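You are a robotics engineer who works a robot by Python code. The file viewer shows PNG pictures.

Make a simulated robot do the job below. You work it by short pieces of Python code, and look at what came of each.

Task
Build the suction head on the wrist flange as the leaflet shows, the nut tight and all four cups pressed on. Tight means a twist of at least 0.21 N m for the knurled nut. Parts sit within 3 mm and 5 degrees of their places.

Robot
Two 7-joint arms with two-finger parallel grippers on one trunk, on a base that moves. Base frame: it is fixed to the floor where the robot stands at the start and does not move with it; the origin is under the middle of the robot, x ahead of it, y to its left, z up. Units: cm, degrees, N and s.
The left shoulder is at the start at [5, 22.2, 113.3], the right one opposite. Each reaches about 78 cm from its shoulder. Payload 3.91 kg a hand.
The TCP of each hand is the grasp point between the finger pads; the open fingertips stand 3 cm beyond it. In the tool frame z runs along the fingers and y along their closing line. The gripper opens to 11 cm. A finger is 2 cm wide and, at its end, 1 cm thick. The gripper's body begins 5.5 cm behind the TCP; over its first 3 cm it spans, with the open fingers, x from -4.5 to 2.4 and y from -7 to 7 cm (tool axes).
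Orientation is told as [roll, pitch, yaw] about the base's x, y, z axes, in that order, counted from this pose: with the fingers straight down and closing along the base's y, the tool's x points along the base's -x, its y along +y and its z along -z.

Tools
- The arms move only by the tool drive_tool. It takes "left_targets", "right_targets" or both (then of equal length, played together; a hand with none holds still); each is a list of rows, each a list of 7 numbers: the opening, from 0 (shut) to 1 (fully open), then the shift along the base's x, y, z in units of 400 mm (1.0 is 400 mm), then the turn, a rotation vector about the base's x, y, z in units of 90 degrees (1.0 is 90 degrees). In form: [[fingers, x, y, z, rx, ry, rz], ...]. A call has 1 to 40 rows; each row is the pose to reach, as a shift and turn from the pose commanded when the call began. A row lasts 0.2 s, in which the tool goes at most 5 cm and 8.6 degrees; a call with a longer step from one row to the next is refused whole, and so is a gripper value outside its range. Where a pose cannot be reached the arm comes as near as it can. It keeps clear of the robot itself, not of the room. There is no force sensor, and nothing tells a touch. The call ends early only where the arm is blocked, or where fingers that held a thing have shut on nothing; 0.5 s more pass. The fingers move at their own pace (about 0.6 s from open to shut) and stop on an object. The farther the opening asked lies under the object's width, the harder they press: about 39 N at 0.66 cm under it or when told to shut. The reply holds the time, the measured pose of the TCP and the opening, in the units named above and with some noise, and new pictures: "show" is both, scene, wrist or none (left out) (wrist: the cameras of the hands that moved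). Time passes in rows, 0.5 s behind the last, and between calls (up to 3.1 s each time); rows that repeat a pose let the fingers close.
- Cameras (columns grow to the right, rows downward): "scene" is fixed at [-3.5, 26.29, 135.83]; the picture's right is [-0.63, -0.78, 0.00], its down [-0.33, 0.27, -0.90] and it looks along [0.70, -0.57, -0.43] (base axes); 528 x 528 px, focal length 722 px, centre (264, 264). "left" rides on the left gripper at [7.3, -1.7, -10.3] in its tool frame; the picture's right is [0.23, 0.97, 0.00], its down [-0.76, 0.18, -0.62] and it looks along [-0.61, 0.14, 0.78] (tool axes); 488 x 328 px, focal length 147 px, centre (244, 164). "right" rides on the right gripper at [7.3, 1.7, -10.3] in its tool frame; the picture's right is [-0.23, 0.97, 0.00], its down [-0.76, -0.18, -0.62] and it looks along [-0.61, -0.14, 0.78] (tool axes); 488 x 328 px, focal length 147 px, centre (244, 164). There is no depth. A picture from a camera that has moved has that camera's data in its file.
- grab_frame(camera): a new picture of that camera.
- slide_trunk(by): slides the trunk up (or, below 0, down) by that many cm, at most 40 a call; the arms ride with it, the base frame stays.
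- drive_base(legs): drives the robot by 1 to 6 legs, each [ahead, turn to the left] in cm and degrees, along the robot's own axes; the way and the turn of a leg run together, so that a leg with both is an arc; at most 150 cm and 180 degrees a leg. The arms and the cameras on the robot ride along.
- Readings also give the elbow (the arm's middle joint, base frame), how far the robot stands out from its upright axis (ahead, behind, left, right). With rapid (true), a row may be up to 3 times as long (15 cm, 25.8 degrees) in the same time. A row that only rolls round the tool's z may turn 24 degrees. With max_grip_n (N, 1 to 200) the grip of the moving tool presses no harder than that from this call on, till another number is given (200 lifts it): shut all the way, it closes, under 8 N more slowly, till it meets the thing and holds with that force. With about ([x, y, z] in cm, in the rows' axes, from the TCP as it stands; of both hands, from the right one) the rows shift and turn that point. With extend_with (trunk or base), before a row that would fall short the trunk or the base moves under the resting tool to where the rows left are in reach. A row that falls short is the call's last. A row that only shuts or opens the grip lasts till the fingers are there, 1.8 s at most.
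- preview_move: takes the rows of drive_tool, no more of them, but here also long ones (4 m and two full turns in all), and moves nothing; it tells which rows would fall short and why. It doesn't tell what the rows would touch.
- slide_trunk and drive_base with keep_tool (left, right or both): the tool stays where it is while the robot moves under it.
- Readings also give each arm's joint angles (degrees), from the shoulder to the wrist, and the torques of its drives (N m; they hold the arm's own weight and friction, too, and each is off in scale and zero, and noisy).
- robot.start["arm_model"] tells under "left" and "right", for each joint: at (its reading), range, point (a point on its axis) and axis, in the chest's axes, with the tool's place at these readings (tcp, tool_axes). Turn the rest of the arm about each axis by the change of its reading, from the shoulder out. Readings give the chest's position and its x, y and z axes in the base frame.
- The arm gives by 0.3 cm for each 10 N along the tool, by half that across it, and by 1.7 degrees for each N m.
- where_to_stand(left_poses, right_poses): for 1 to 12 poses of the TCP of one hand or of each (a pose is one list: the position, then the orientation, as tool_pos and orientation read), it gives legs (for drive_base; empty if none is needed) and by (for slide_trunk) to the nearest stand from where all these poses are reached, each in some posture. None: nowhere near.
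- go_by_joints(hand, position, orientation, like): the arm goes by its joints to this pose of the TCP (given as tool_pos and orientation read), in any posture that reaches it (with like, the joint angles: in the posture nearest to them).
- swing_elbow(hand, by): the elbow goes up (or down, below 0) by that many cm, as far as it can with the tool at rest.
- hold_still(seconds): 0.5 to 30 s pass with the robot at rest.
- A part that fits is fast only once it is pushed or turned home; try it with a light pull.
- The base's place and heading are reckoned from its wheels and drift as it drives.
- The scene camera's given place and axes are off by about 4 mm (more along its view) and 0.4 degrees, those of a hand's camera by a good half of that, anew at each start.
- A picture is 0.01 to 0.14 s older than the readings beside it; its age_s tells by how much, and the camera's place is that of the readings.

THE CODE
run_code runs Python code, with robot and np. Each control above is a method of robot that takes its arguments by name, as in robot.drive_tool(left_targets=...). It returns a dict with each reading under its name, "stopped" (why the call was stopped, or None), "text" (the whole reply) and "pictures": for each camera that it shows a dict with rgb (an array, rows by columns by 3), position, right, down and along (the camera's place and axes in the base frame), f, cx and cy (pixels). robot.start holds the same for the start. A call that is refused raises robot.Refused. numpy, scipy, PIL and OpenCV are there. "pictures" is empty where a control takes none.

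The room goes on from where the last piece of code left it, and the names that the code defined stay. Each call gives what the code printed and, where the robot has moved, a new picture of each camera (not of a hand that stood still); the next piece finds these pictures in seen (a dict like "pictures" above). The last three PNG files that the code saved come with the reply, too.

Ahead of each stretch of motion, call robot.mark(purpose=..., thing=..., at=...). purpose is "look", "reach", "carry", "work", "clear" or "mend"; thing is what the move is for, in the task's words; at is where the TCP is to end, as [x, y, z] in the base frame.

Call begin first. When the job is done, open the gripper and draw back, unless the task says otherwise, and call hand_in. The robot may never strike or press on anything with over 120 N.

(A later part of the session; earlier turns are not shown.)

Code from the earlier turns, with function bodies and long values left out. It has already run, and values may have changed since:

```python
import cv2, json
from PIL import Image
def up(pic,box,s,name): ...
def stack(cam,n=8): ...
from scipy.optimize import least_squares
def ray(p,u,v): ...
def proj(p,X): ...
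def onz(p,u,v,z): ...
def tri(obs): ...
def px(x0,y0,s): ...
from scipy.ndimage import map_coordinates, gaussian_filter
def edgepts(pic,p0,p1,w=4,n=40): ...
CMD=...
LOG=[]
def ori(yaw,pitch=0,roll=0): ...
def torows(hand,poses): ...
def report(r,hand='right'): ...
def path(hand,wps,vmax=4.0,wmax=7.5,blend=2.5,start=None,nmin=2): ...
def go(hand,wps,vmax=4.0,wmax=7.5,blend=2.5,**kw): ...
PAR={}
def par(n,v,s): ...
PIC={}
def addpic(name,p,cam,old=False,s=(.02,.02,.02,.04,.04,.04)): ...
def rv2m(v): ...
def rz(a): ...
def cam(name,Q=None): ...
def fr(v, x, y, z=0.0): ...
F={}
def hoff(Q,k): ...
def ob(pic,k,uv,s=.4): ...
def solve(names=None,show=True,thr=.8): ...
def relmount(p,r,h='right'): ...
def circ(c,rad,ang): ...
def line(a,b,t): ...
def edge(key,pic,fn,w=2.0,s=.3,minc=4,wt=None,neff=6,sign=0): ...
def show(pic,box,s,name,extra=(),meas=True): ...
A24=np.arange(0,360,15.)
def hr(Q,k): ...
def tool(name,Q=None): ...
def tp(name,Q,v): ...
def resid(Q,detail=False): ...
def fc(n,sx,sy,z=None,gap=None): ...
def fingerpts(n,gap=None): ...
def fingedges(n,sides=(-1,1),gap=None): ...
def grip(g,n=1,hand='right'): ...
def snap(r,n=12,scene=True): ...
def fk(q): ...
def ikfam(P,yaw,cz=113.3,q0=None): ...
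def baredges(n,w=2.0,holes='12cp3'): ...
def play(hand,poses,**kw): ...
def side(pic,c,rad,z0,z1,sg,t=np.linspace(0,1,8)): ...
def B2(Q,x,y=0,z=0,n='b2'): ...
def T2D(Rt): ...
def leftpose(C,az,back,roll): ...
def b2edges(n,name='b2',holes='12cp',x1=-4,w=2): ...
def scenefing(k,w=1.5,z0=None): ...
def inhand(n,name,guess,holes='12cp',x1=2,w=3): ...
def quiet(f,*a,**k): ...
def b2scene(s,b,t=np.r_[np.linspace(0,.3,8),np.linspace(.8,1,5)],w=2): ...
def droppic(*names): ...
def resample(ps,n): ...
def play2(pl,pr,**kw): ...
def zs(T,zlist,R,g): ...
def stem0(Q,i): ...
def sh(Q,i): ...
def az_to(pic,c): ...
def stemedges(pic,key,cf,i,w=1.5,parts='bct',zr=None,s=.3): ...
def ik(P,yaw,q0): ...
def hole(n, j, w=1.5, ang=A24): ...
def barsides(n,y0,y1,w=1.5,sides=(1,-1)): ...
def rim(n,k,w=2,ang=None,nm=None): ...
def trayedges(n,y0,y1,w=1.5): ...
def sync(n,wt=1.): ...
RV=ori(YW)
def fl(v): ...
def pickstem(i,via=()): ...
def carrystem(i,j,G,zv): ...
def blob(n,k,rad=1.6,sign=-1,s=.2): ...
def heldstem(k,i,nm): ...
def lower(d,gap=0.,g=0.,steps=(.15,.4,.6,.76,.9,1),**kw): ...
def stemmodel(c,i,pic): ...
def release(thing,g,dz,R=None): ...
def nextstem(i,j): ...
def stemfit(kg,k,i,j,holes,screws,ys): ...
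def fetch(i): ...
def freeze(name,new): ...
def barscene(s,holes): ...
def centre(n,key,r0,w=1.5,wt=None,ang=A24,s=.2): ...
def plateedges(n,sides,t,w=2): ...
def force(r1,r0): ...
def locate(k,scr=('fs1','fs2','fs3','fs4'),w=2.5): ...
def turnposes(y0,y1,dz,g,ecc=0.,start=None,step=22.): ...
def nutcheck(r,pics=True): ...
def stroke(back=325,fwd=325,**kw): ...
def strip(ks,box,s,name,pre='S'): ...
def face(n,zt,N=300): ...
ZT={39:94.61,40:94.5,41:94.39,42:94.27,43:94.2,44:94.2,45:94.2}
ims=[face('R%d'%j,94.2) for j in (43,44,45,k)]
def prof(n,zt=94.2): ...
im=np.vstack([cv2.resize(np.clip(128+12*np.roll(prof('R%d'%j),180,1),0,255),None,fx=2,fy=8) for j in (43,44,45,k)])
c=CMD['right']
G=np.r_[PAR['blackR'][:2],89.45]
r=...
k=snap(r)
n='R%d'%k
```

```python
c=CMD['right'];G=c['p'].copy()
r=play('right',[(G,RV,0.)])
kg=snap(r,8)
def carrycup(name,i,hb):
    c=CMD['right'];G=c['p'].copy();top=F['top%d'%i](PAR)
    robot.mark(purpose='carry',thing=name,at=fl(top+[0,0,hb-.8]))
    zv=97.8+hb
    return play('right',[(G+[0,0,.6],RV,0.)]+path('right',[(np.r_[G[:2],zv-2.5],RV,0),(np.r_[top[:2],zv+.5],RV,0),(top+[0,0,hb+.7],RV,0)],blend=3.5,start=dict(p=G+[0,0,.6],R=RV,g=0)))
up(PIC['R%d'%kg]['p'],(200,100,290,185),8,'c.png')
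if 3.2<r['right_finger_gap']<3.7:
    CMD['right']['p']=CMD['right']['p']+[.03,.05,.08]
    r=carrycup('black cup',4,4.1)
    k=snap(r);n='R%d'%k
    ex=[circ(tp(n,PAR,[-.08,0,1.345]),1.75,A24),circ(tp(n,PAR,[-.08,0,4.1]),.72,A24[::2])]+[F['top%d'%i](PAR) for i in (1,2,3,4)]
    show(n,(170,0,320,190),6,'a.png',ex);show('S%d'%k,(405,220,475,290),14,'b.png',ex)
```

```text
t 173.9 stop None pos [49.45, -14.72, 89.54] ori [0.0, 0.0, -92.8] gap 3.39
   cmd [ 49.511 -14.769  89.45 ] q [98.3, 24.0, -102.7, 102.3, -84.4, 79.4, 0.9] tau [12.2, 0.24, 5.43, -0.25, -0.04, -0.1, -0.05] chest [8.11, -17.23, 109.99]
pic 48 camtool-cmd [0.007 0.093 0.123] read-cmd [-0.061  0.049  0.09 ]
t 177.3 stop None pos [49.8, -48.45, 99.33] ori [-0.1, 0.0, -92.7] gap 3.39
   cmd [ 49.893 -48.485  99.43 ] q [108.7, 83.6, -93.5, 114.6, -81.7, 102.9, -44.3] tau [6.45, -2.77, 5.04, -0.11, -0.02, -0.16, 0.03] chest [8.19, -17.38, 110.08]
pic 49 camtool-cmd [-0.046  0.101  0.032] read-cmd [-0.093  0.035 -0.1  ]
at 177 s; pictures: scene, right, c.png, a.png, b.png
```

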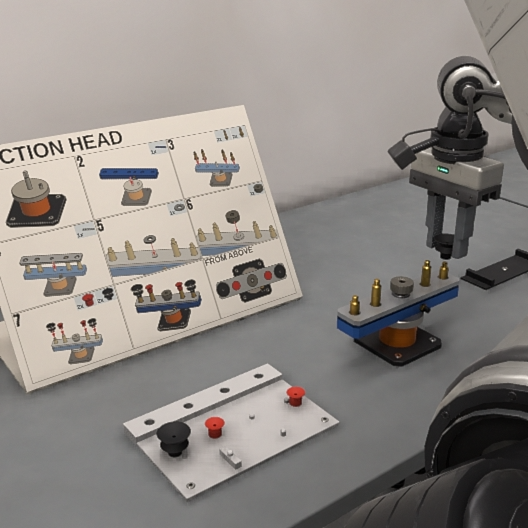

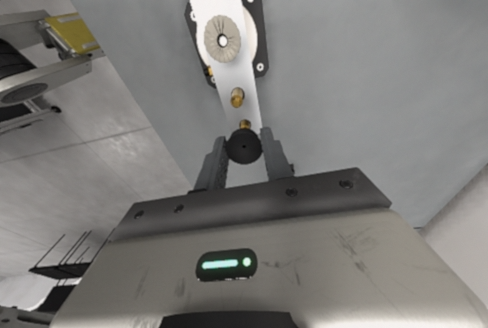

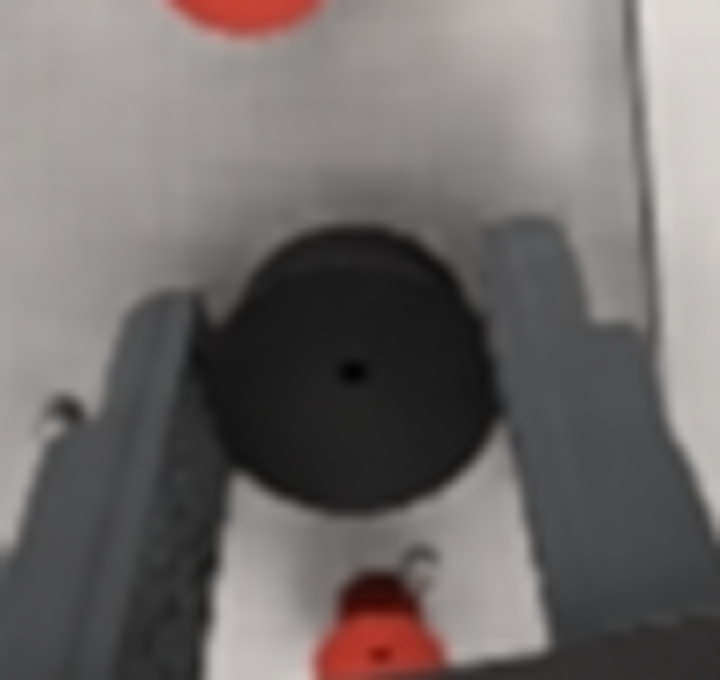

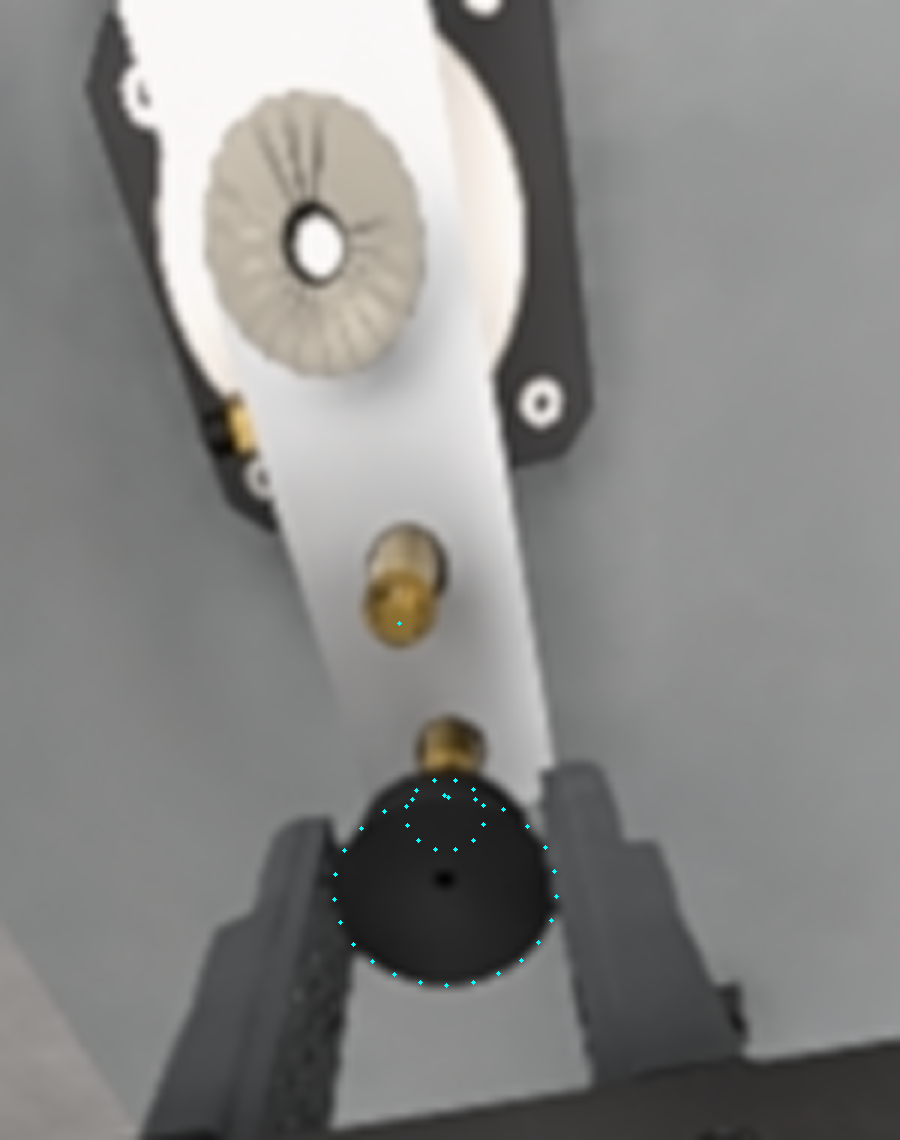

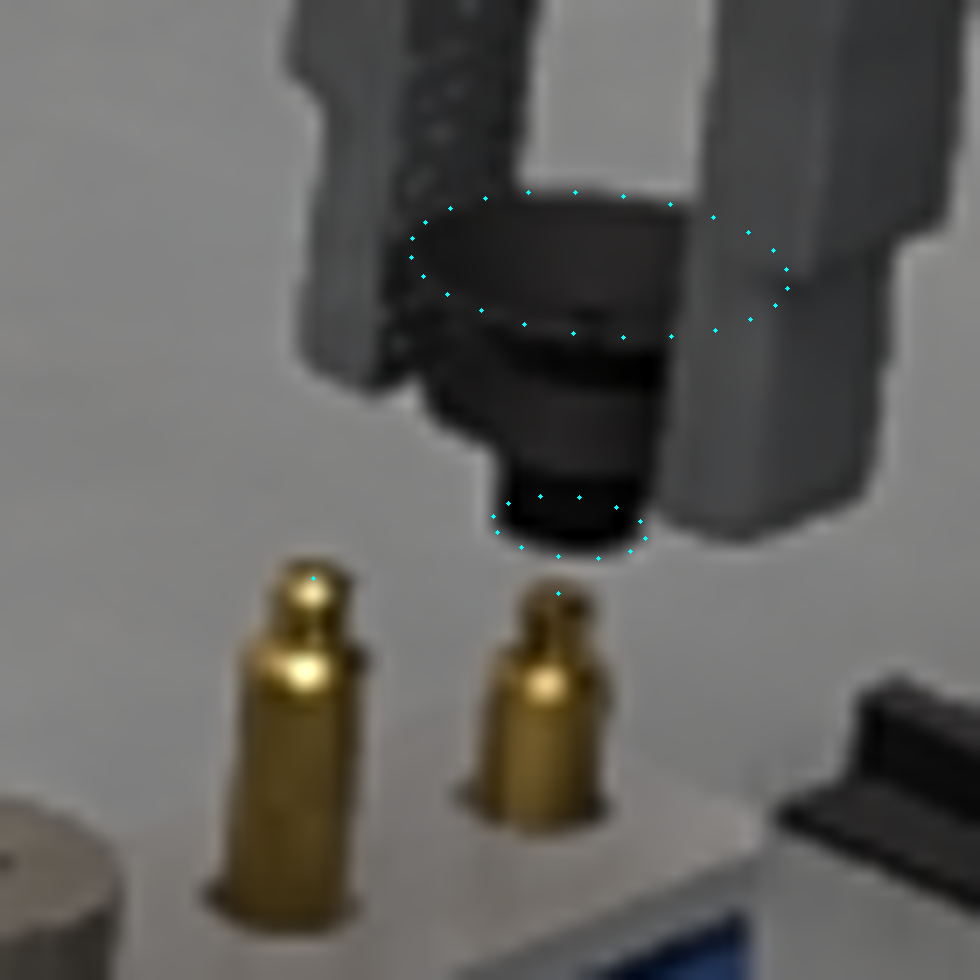

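```python
par('neck',[.72,.72],.08)
CUPH={'b':2.75,'r':1.525}
def cupfit(k,kind,i,h0,sides=(1,-1)):
    n='R%d'%k;s='S%d'%k;nm='hc%d'%k;j=0 if kind=='b' else 1
    par(nm,h0,[.05,.02,.05]);cf=lambda Q:tp(n,Q,Q[nm]);cb=lambda Q:cf(Q)-[0,0,CUPH[kind]]
    a=az_to(n,cf(PAR));a2=az_to(s,cf(PAR))
    for w in (2,1.2):
        edge(nm+'r',n,lambda Q:circ(cf(Q),Q['rad'][j],a+np.arange(140,221,10.)),w=w,neff=3)
        for sg in sides: edge(nm+'s%d'%sg,s,lambda Q,sg=sg:side(s,cb(Q),Q['neck'][j],cb(Q)[2]+.15,cb(Q)[2]+.5,sg,np.linspace(0,1,5)),w=w,neff=2,s=.2)
        edge(nm+'b',s,lambda Q:circ(cb(Q),Q['neck'][j],a2+np.arange(-50,51,10.)),w=w,neff=2)
        quiet(solve,[nm,'n_'+n,'neck'])
    d=cb(PAR)-F['top%d'%i](PAR);print('in hand',PAR[nm],'neck',PAR['neck'],'cup bottom - stem top',d,'tool-cmd',tool(n)[0]-PIC[n]['cmd']['p'])
    u,v=proj(cam('S'),cb(PAR))
    show(s,(u-26,v-30,u+26,v+22),16,'b.png',[line(cb(PAR),cb(PAR)-[0,0,d[2]+1.5],np.linspace(0,1,8))]);show(n,(170,0,320,190),5,'a.png')
    return d
q49=px(170,0,6);ob('R49','top3',q49(399,624),.3)
locate(49)
d=cupfit(49,'b',4,[-.08,0,1.345])
```

```text
R49 tool [ 49.832 -48.388  99.428] tool-cmd [-0.061  0.097 -0.002] ['top3', 'fs4']
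in hand [-0.059  0.01   1.302] neck [0.708 0.72 ] cup bottom - stem top [-0.048  0.048  0.769] tool-cmd [-0.053  0.107  0.021]
at 177 s; pictures: b.png, a.png
```

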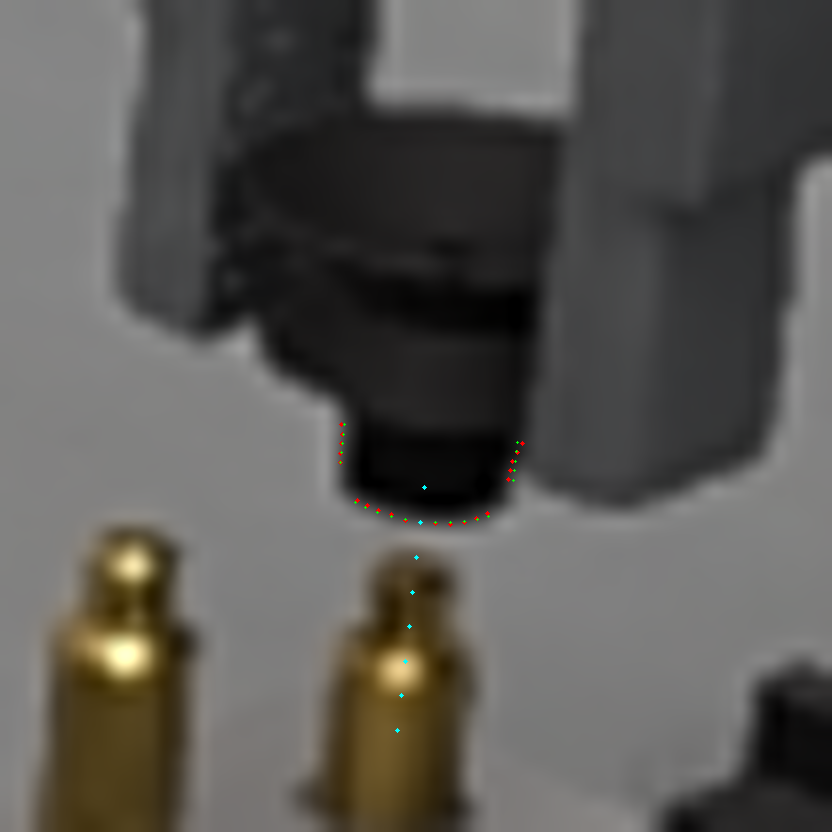

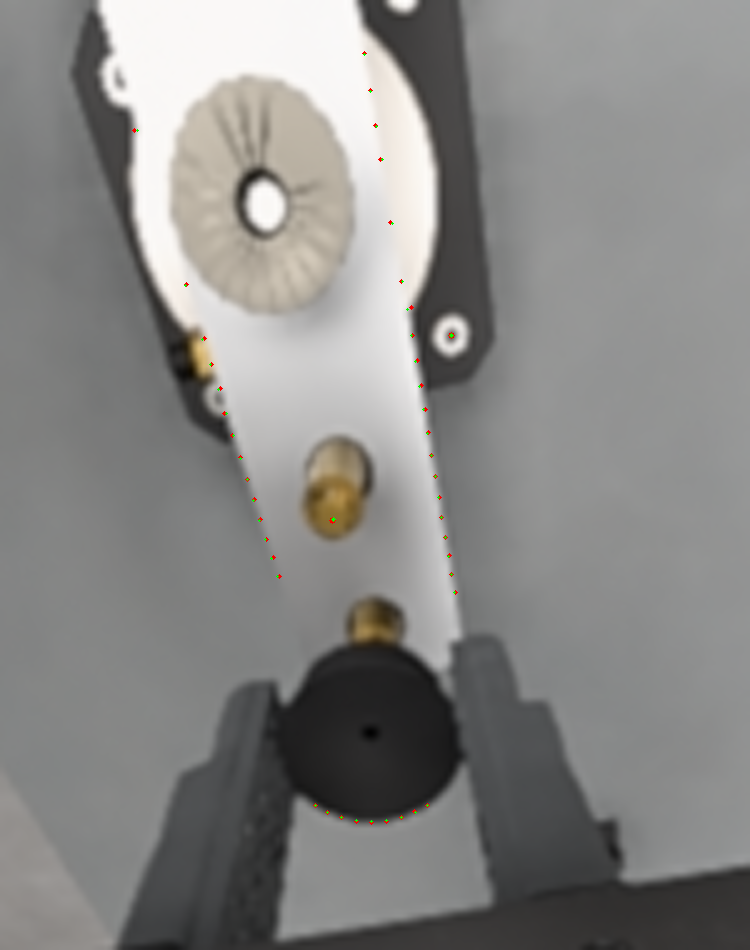

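```python
def press(d,extra,thing):
    c=CMD['right'];p0=c['p'].copy();tot=d[2]+.85+extra
    robot.mark(purpose='work',thing=thing+' (press it on)',at=fl(p0-[d[0],d[1],d[2]+.85]))
    return play('right',[(p0-[d[0],d[1],tot*s],RV,0.) for s in (.1,.26,.42,.57,.71,.83,.93,1)])
def cupstate(r,rh,kh,kind,i):
    k=snap(r);n='R%d'%k;print('F',force(r,rh));quiet(locate,k)
    h=PAR['hc%d'%kh];X=tp(n,PAR,h);print('tool-cmd',tool(n)[0]-PIC[n]['cmd']['p'],'cup bottom - stem top (if no slip)',X-[0,0,CUPH[kind]]-F['top%d'%i](PAR))
    j=0 if kind=='b' else 1
    ex=[circ(X,PAR['rad'][j],A24),circ(X-[0,0,CUPH[kind]],.71,A24[::2])]
    u,v=proj(cam('S'),F['top%d'%i](PAR))
    show('S%d'%k,(u-26,v-30,u+26,v+22),16,'b.png',ex);show(n,(200,100,290,185),8,'a.png',ex,False)
    return k
rh=r;kh=49
r=press(d,.4,'black cup');k=cupstate(r,rh,kh,'b',4)
```

```text
t 179.1 stop None pos [49.92, -48.43, 98.1] ori [0.0, 0.0, -92.8] gap 3.39
   cmd [ 49.941 -48.533  97.412] q [106.8, 84.2, -94.3, 115.0, -83.1, 100.5, -44.8] tau [2.29, -2.54, 1.77, -0.11, -0.61, -0.74, -0.02] chest [8.03, -17.44, 110.1]
pic 50 camtool-cmd [-0.149  0.013  0.693] read-cmd [-0.021  0.103  0.688]
F [-3.723  0.132 14.027]
tool-cmd [-0.05   0.093  0.714] cup bottom - stem top (if no slip) [ 0.005 -0.012 -0.557]
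at 179 s; pictures: scene, right, b.png, a.png
```

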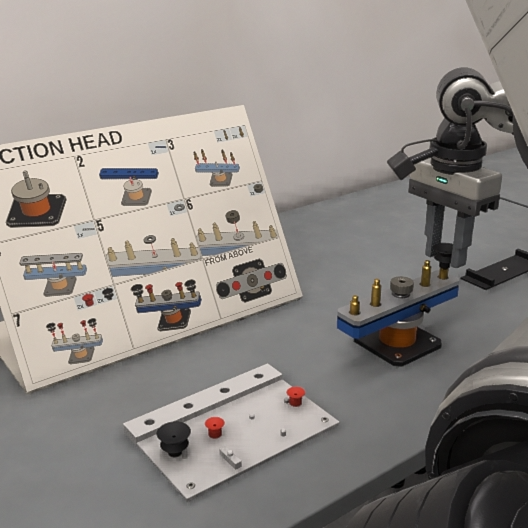

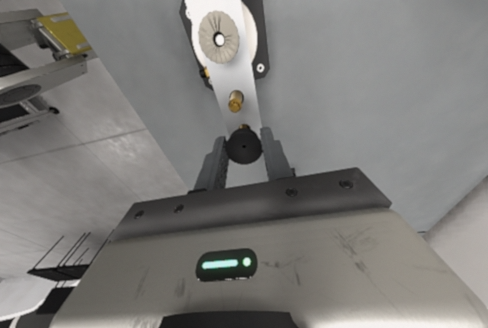

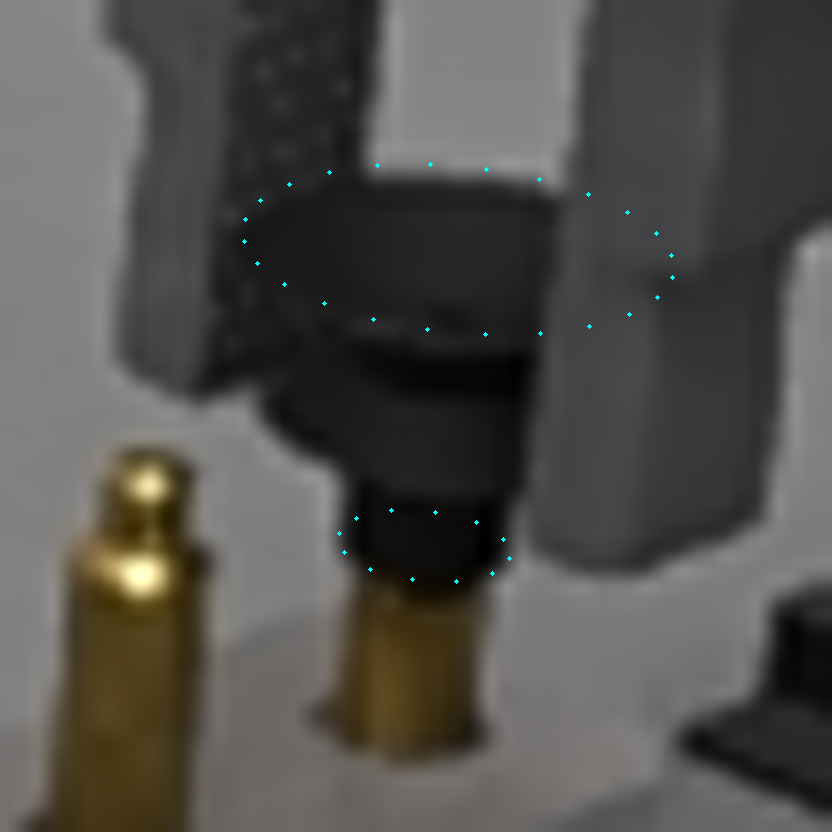

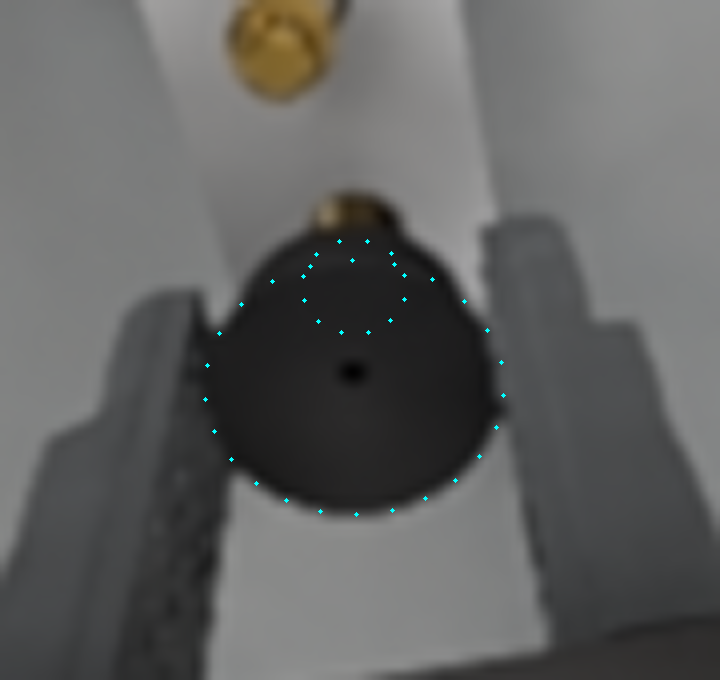

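```python
def shift(a,b,box,init=(0,0)):
    x0,y0,x1,y1=box;A=gaussian_filter(PIC[a]['p']['rgb'].mean(2),.7);B=gaussian_filter(PIC[b]['p']['rgb'].mean(2),.7)
    V,U=np.mgrid[y0:y1,x0:x1].astype(float);t=A[y0:y1,x0:x1]
    f=lambda x:(x[2]*map_coordinates(B,[V+x[1],U+x[0]],order=3)+x[3]-t).ravel()
    return least_squares(f,[init[0],init[1],1,0],loss='soft_l1',f_scale=4).x[:2]
print('bar far end',shift('S49','S50',(445,283,464,304)),'near end',shift('S49','S50',(333,312,365,342)),'stem4 foot',shift('S49','S50',(436,275,451,282)))
print('cup',shift('S49','S50',(434,248,443,254),(-1,9)),shift('S49','S50',(443,230,452,237),(-1,9)))
print('px per cm',proj(cam('S'),F['top4'](PAR)+[0,0,1])-proj(cam('S'),F['top4'](PAR)+[0,0,2]))
t3=F['top3'](PAR);t4=F['top4'](PAR)
ex=[circ(t-[0,0,z],rr,A24[::2]) for t in (t3,t4) for z,rr in ((0,.3),(.7,.53))]
show('S47',(415,254,455,286),28,'a.png',ex,False);show('S50',(415,254,455,286),28,'b.png',ex,False)
up(PIC['R23']['p'],(360,120,488,235),9,'c.png')
```

```text
bar far end [-0.    -0.025] near end [ 0.003 -0.008] stem4 foot [0. 0.]
cup [-1.003  9.209] [-1.004  9.222]
px per cm [-0.763  6.799]
at 179 s; pictures: a.png, b.png, c.png
```

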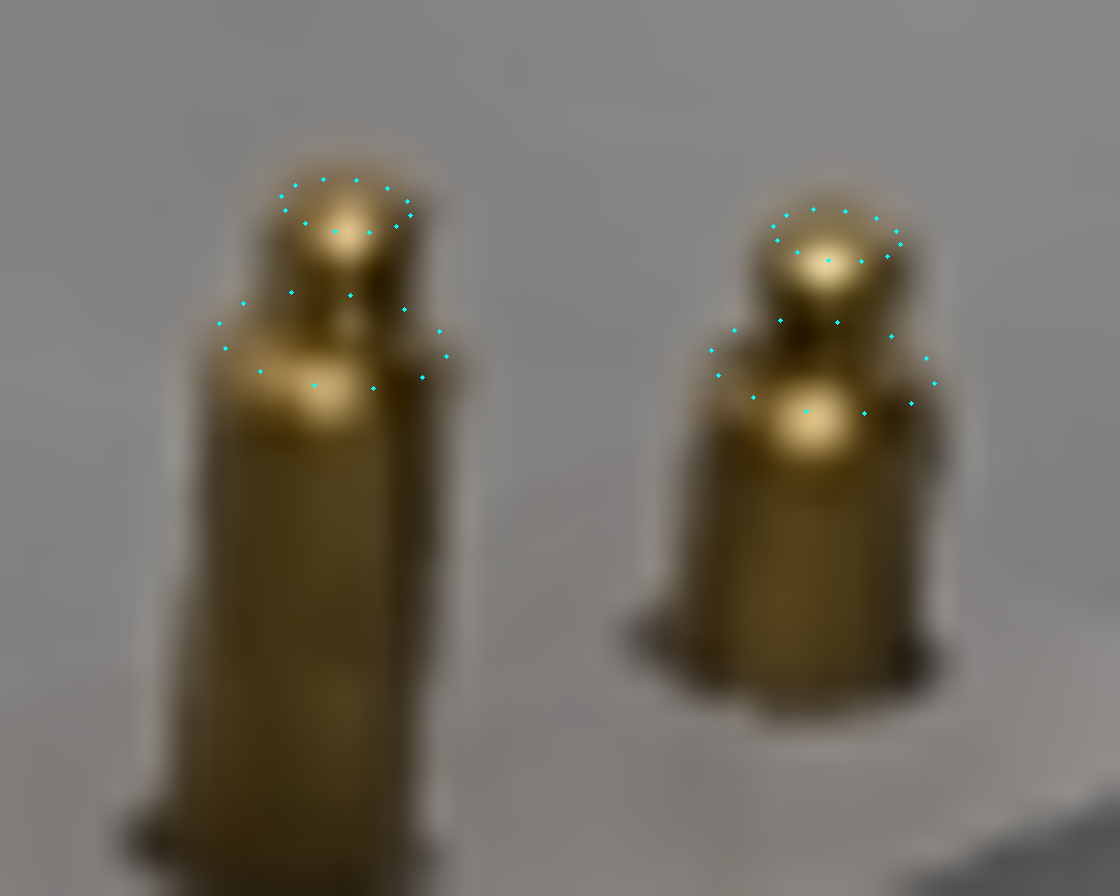

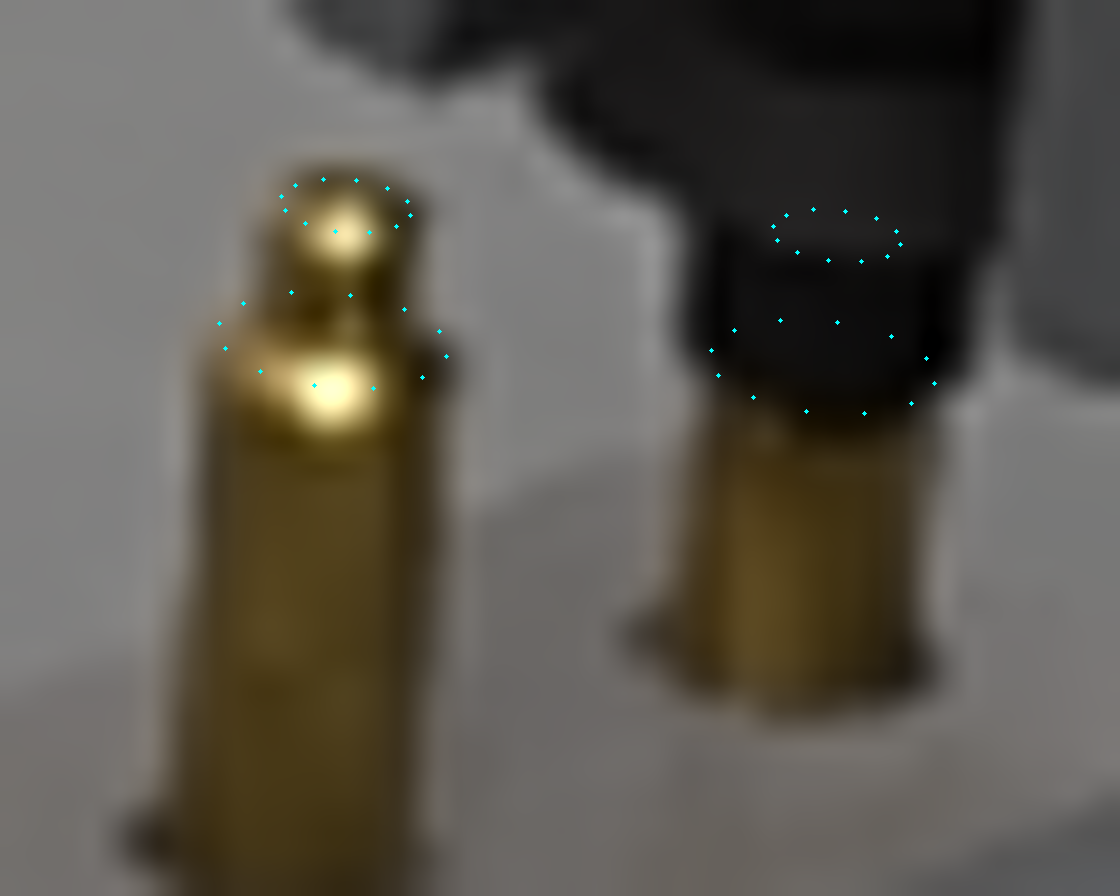

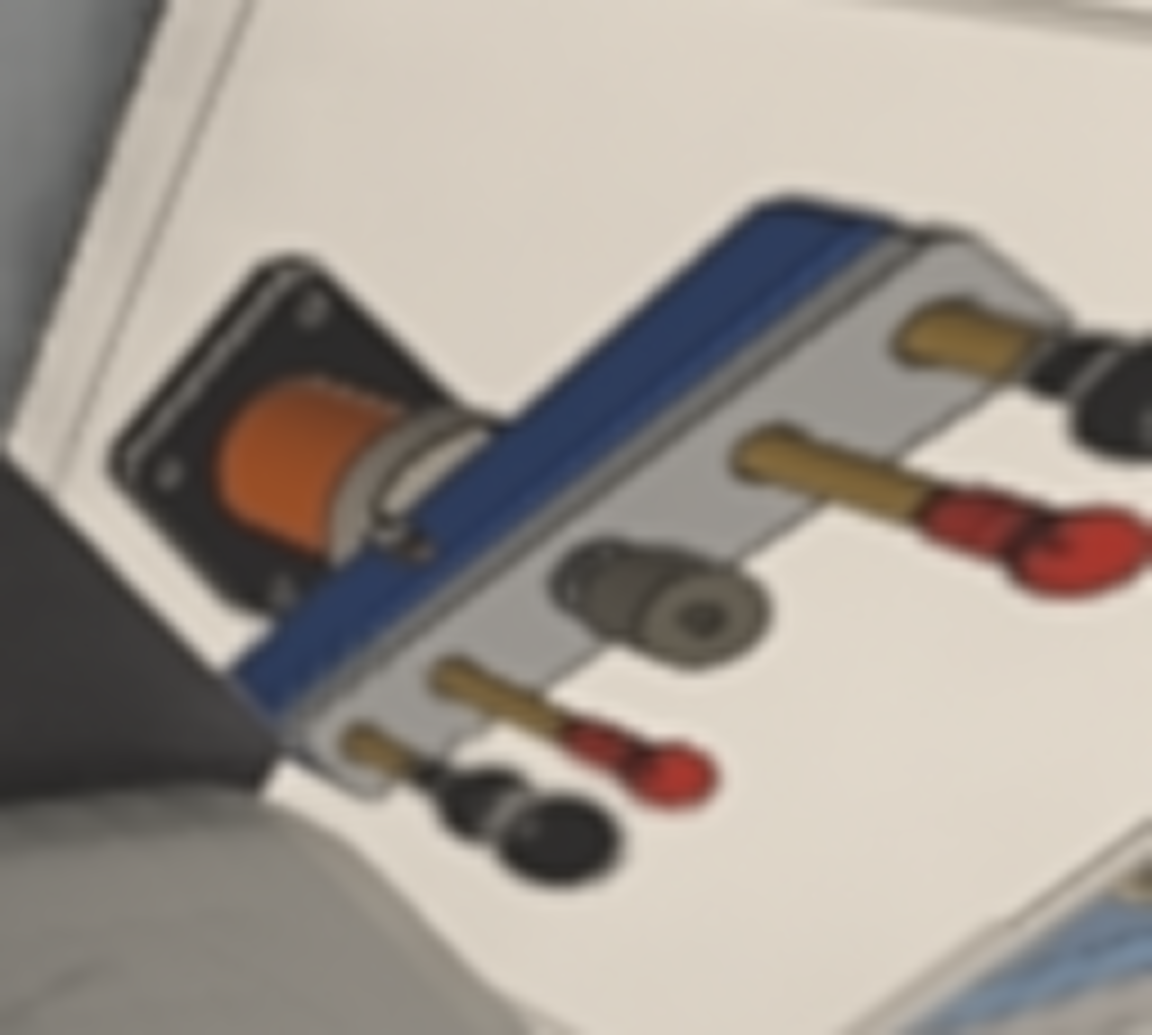

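```python
c=CMD['right'];p0=c['p'].copy()
robot.mark(purpose='work',thing='black cup (press it home)',at=fl(p0+[0,0,.65]))
r=play('right',[(p0-[0,0,z],RV,0.) for z in (.15,.3)])
k1=snap(r);print('F',force(r,rh))
print('cup shift px',shift('S50','S%d'%k1,(433,257,442,263)),shift('S50','S%d'%k1,(442,239,451,246)))
robot.mark(purpose='work',thing='black cup (light pull to check)',at=fl(p0+[0,0,.65]))
r=play('right',[(p0+[0,0,z],RV,0.) for z in (.0,.4,.7,.85)])
k2=snap(r);print('F',force(r,rh))
print('cup shift px',shift('S50','S%d'%k2,(433,257,442,263)),shift('S50','S%d'%k2,(442,239,451,246)))
strip([50,k1,k2],(420,230,470,290),9,'a.png')
```

```text
t 179.7 stop None pos [49.9, -48.44, 98.1] ori [0.2, 0.1, -92.9] gap 3.39
   cmd [ 49.941 -48.533  97.112] q [106.7, 84.4, -94.2, 115.0, -83.1, 100.3, -44.9] tau [0.44, -1.41, 0.04, 0.05, -0.6, -0.44, -0.07] chest [8.01, -17.41, 110.1]
pic 51 camtool-cmd [-0.051  0.162  0.933] read-cmd [-0.041  0.093  0.988]
F [-2.697  1.044 19.494]
cup shift px [-0.     0.004] [0. 0.]
t 180.7 stop None pos [49.93, -48.44, 98.1] ori [-0.1, 0.2, -92.8] gap 3.39
   cmd [ 49.941 -48.533  98.262] q [106.6, 84.2, -93.9, 115.1, -82.9, 100.8, -44.6] tau [8.0, -2.37, 6.65, -0.32, -0.21, 0.24, 0.03] chest [8.07, -17.41, 110.02]
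pic 52 camtool-cmd [-0.037  0.096 -0.249] read-cmd [-0.011  0.093 -0.162]
F [ 0.77   1.841 -6.26 ]
cup shift px [ 0.    -0.058] [ 0.   -0.01]
at 181 s; pictures: scene, a.png
```

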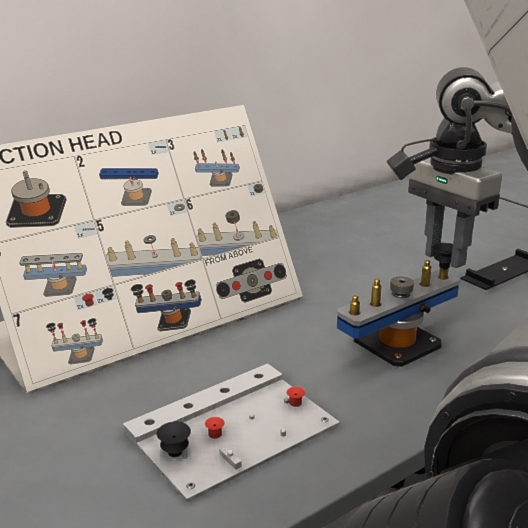

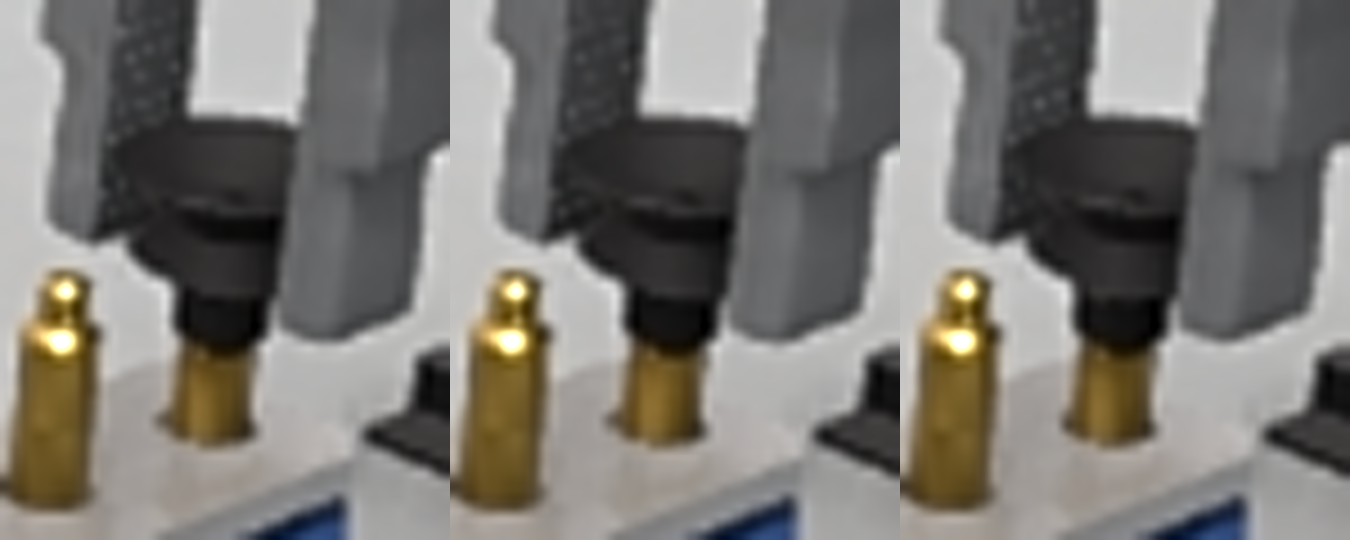

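```python
print('peg',tri([(cam('S37'),px(200,385,9)(777,131)),(cam('R47'),px(150,0,5)(514,857))]))
CMD['right']['p']=CMD['right']['p']+[-.03,.07,0]
r=release('black cup',.41,3.2)
def reachcup(name,key,z,g):
    c=CMD['right'];G=np.r_[PAR[key][:2],z]
    robot.mark(purpose='reach',thing=name,at=fl(G))
    return go('right',[(np.r_[c['p'][0],max(c['p'][1]+4,-34),101.8],RV,g),(np.r_[G[:2],98.5],RV,g),(G,RV,g)],blend=4)
r=reachcup('red cup','redR',89.3,.28)
k=snap(r);n='R%d'%k
for w in (3,1.3):
    rim(n,'redL',w);rim(n,'redR',w,np.arange(100,261,10.));trayedges(n,3,-5,w);scenefing(k,w,1.2);quiet(solve,['n_'+n])
h0=tool(n)[1].T@(PAR['redR']-tool(n)[0])
print('cup in tool',h0,tool(n)[0]-PIC[n]['cmd']['p'])
show(n,(150,0,350,200),5,'a.png',[fingerpts(n),PAR['redR']]);show('S%d'%k,(250,345,350,435),9,'b.png',[fingerpts(n)]);up(PIC['S%d'%k]['p'],(325,225,475,365),7,'c.png')
```

```text
peg (array([ 49.277, -19.718,  85.83 ]), [array([-0.05,  0.07]), array([0.01, 0.08])])
t 182.2 stop None pos [49.8, -48.56, 101.49] ori [-0.1, 0.2, -92.8] gap 4.47
   cmd [ 49.911 -48.463 101.462] q [109.3, 82.6, -90.3, 112.9, -79.9, 106.4, -44.4] tau [7.18, -3.78, 5.23, -0.18, 0.06, 0.0, 0.01] chest [8.06, -17.41, 110.04]
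t 185.0 stop None pos [48.39, -20.64, 89.32] ori [-0.1, -0.3, -92.9] gap 3.12
   cmd [ 48.403 -20.402  89.3  ] q [98.4, 35.2, -103.3, 112.6, -86.8, 79.9, 0.1] tau [11.14, -0.51, 5.13, 0.07, -0.15, -0.18, 0.03] chest [8.06, -17.4, 110.05]
pic 53 camtool-cmd [-0.049 -0.031  0.024] read-cmd [-0.013 -0.238  0.02 ]
cup in tool [ 0.086 -0.033  2.328] [ 0.031 -0.078  0.049]
at 185 s; pictures: scene, right, a.png, b.png, c.png
```

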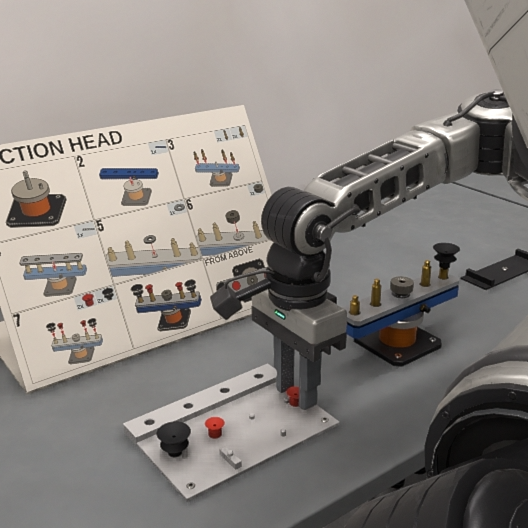

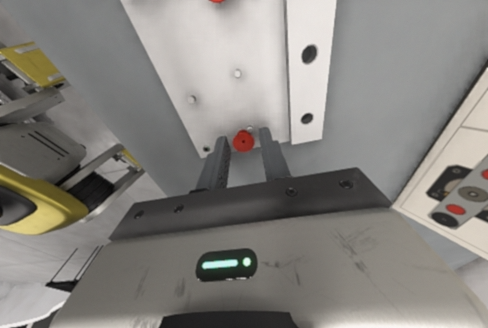

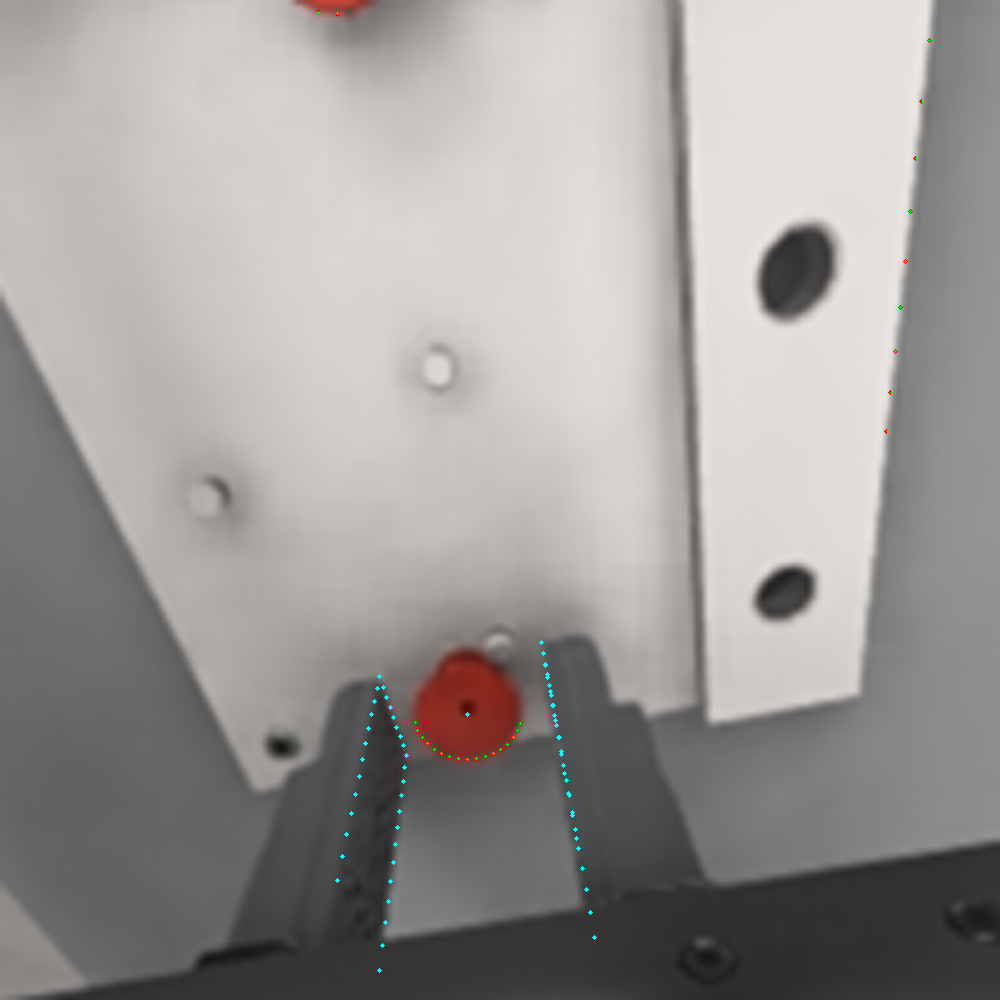

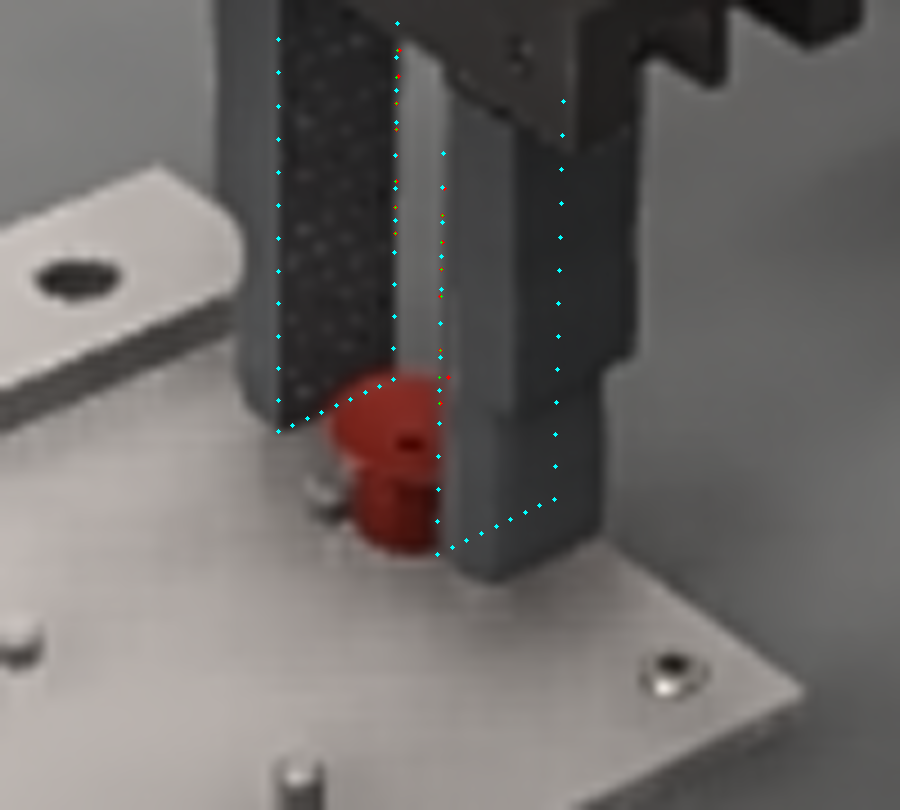

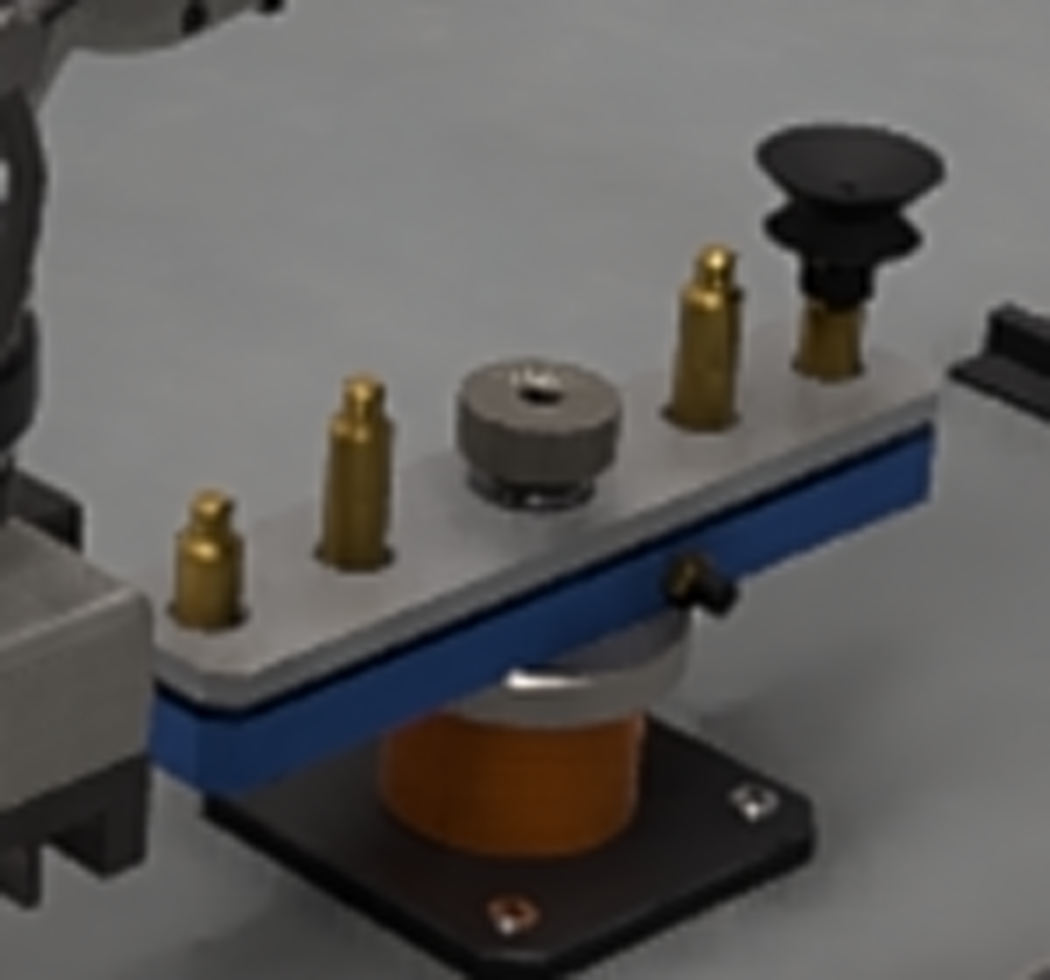

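```python
c=CMD['right'];G=c['p'].copy()
r=play('right',[(G,RV,0.)])
kg=snap(r,8)
up(PIC['R%d'%kg]['p'],(200,100,290,185),8,'c.png')
if 1.85<r['right_finger_gap']<2.3:
    r=carrycup('red cup',3,3.85)
    k=snap(r);locate(k);rh=r;kh=k
    d=cupfit(k,'r',3,[h0[0],0,h0[2]],sides=(1,))
```

```text
t 185.6 stop None pos [48.39, -20.64, 89.3] ori [-0.1, -0.3, -92.9] gap 1.95
   cmd [ 48.403 -20.402  89.3  ] q [98.4, 35.2, -103.3, 112.6, -86.8, 79.8, 0.2] tau [11.55, -0.72, 5.29, 0.02, -0.03, -0.09, -0.05] chest [8.06, -17.41, 110.04]
pic 54 camtool-cmd [-0.057 -0.029  0.002] read-cmd [-0.013 -0.238  0.   ]
t 188.4 stop None pos [50.07, -45.04, 100.41] ori [-0.1, -0.4, -92.8] gap 1.95
   cmd [ 50.11  -44.914 100.335] q [109.5, 78.2, -93.2, 115.3, -79.5, 102.9, -38.0] tau [7.15, -2.94, 5.06, -0.22, -0.05, -0.16, 0.04] chest [8.06, -17.41, 110.02]
pic 55 camtool-cmd [ 0.025 -0.265  0.056] read-cmd [-0.04  -0.126  0.075]
R55 tool [ 50.145 -45.036 100.415] tool-cmd [ 0.035 -0.122  0.08 ] ['fs1', 'fs4']
in hand [0.001 0.005 2.231] neck [0.708 0.774] cup bottom - stem top [ 0.041 -0.129  0.894] tool-cmd [ 0.04  -0.119  0.1  ]
at 188 s; pictures: scene, right, c.png, b.png, a.png
```

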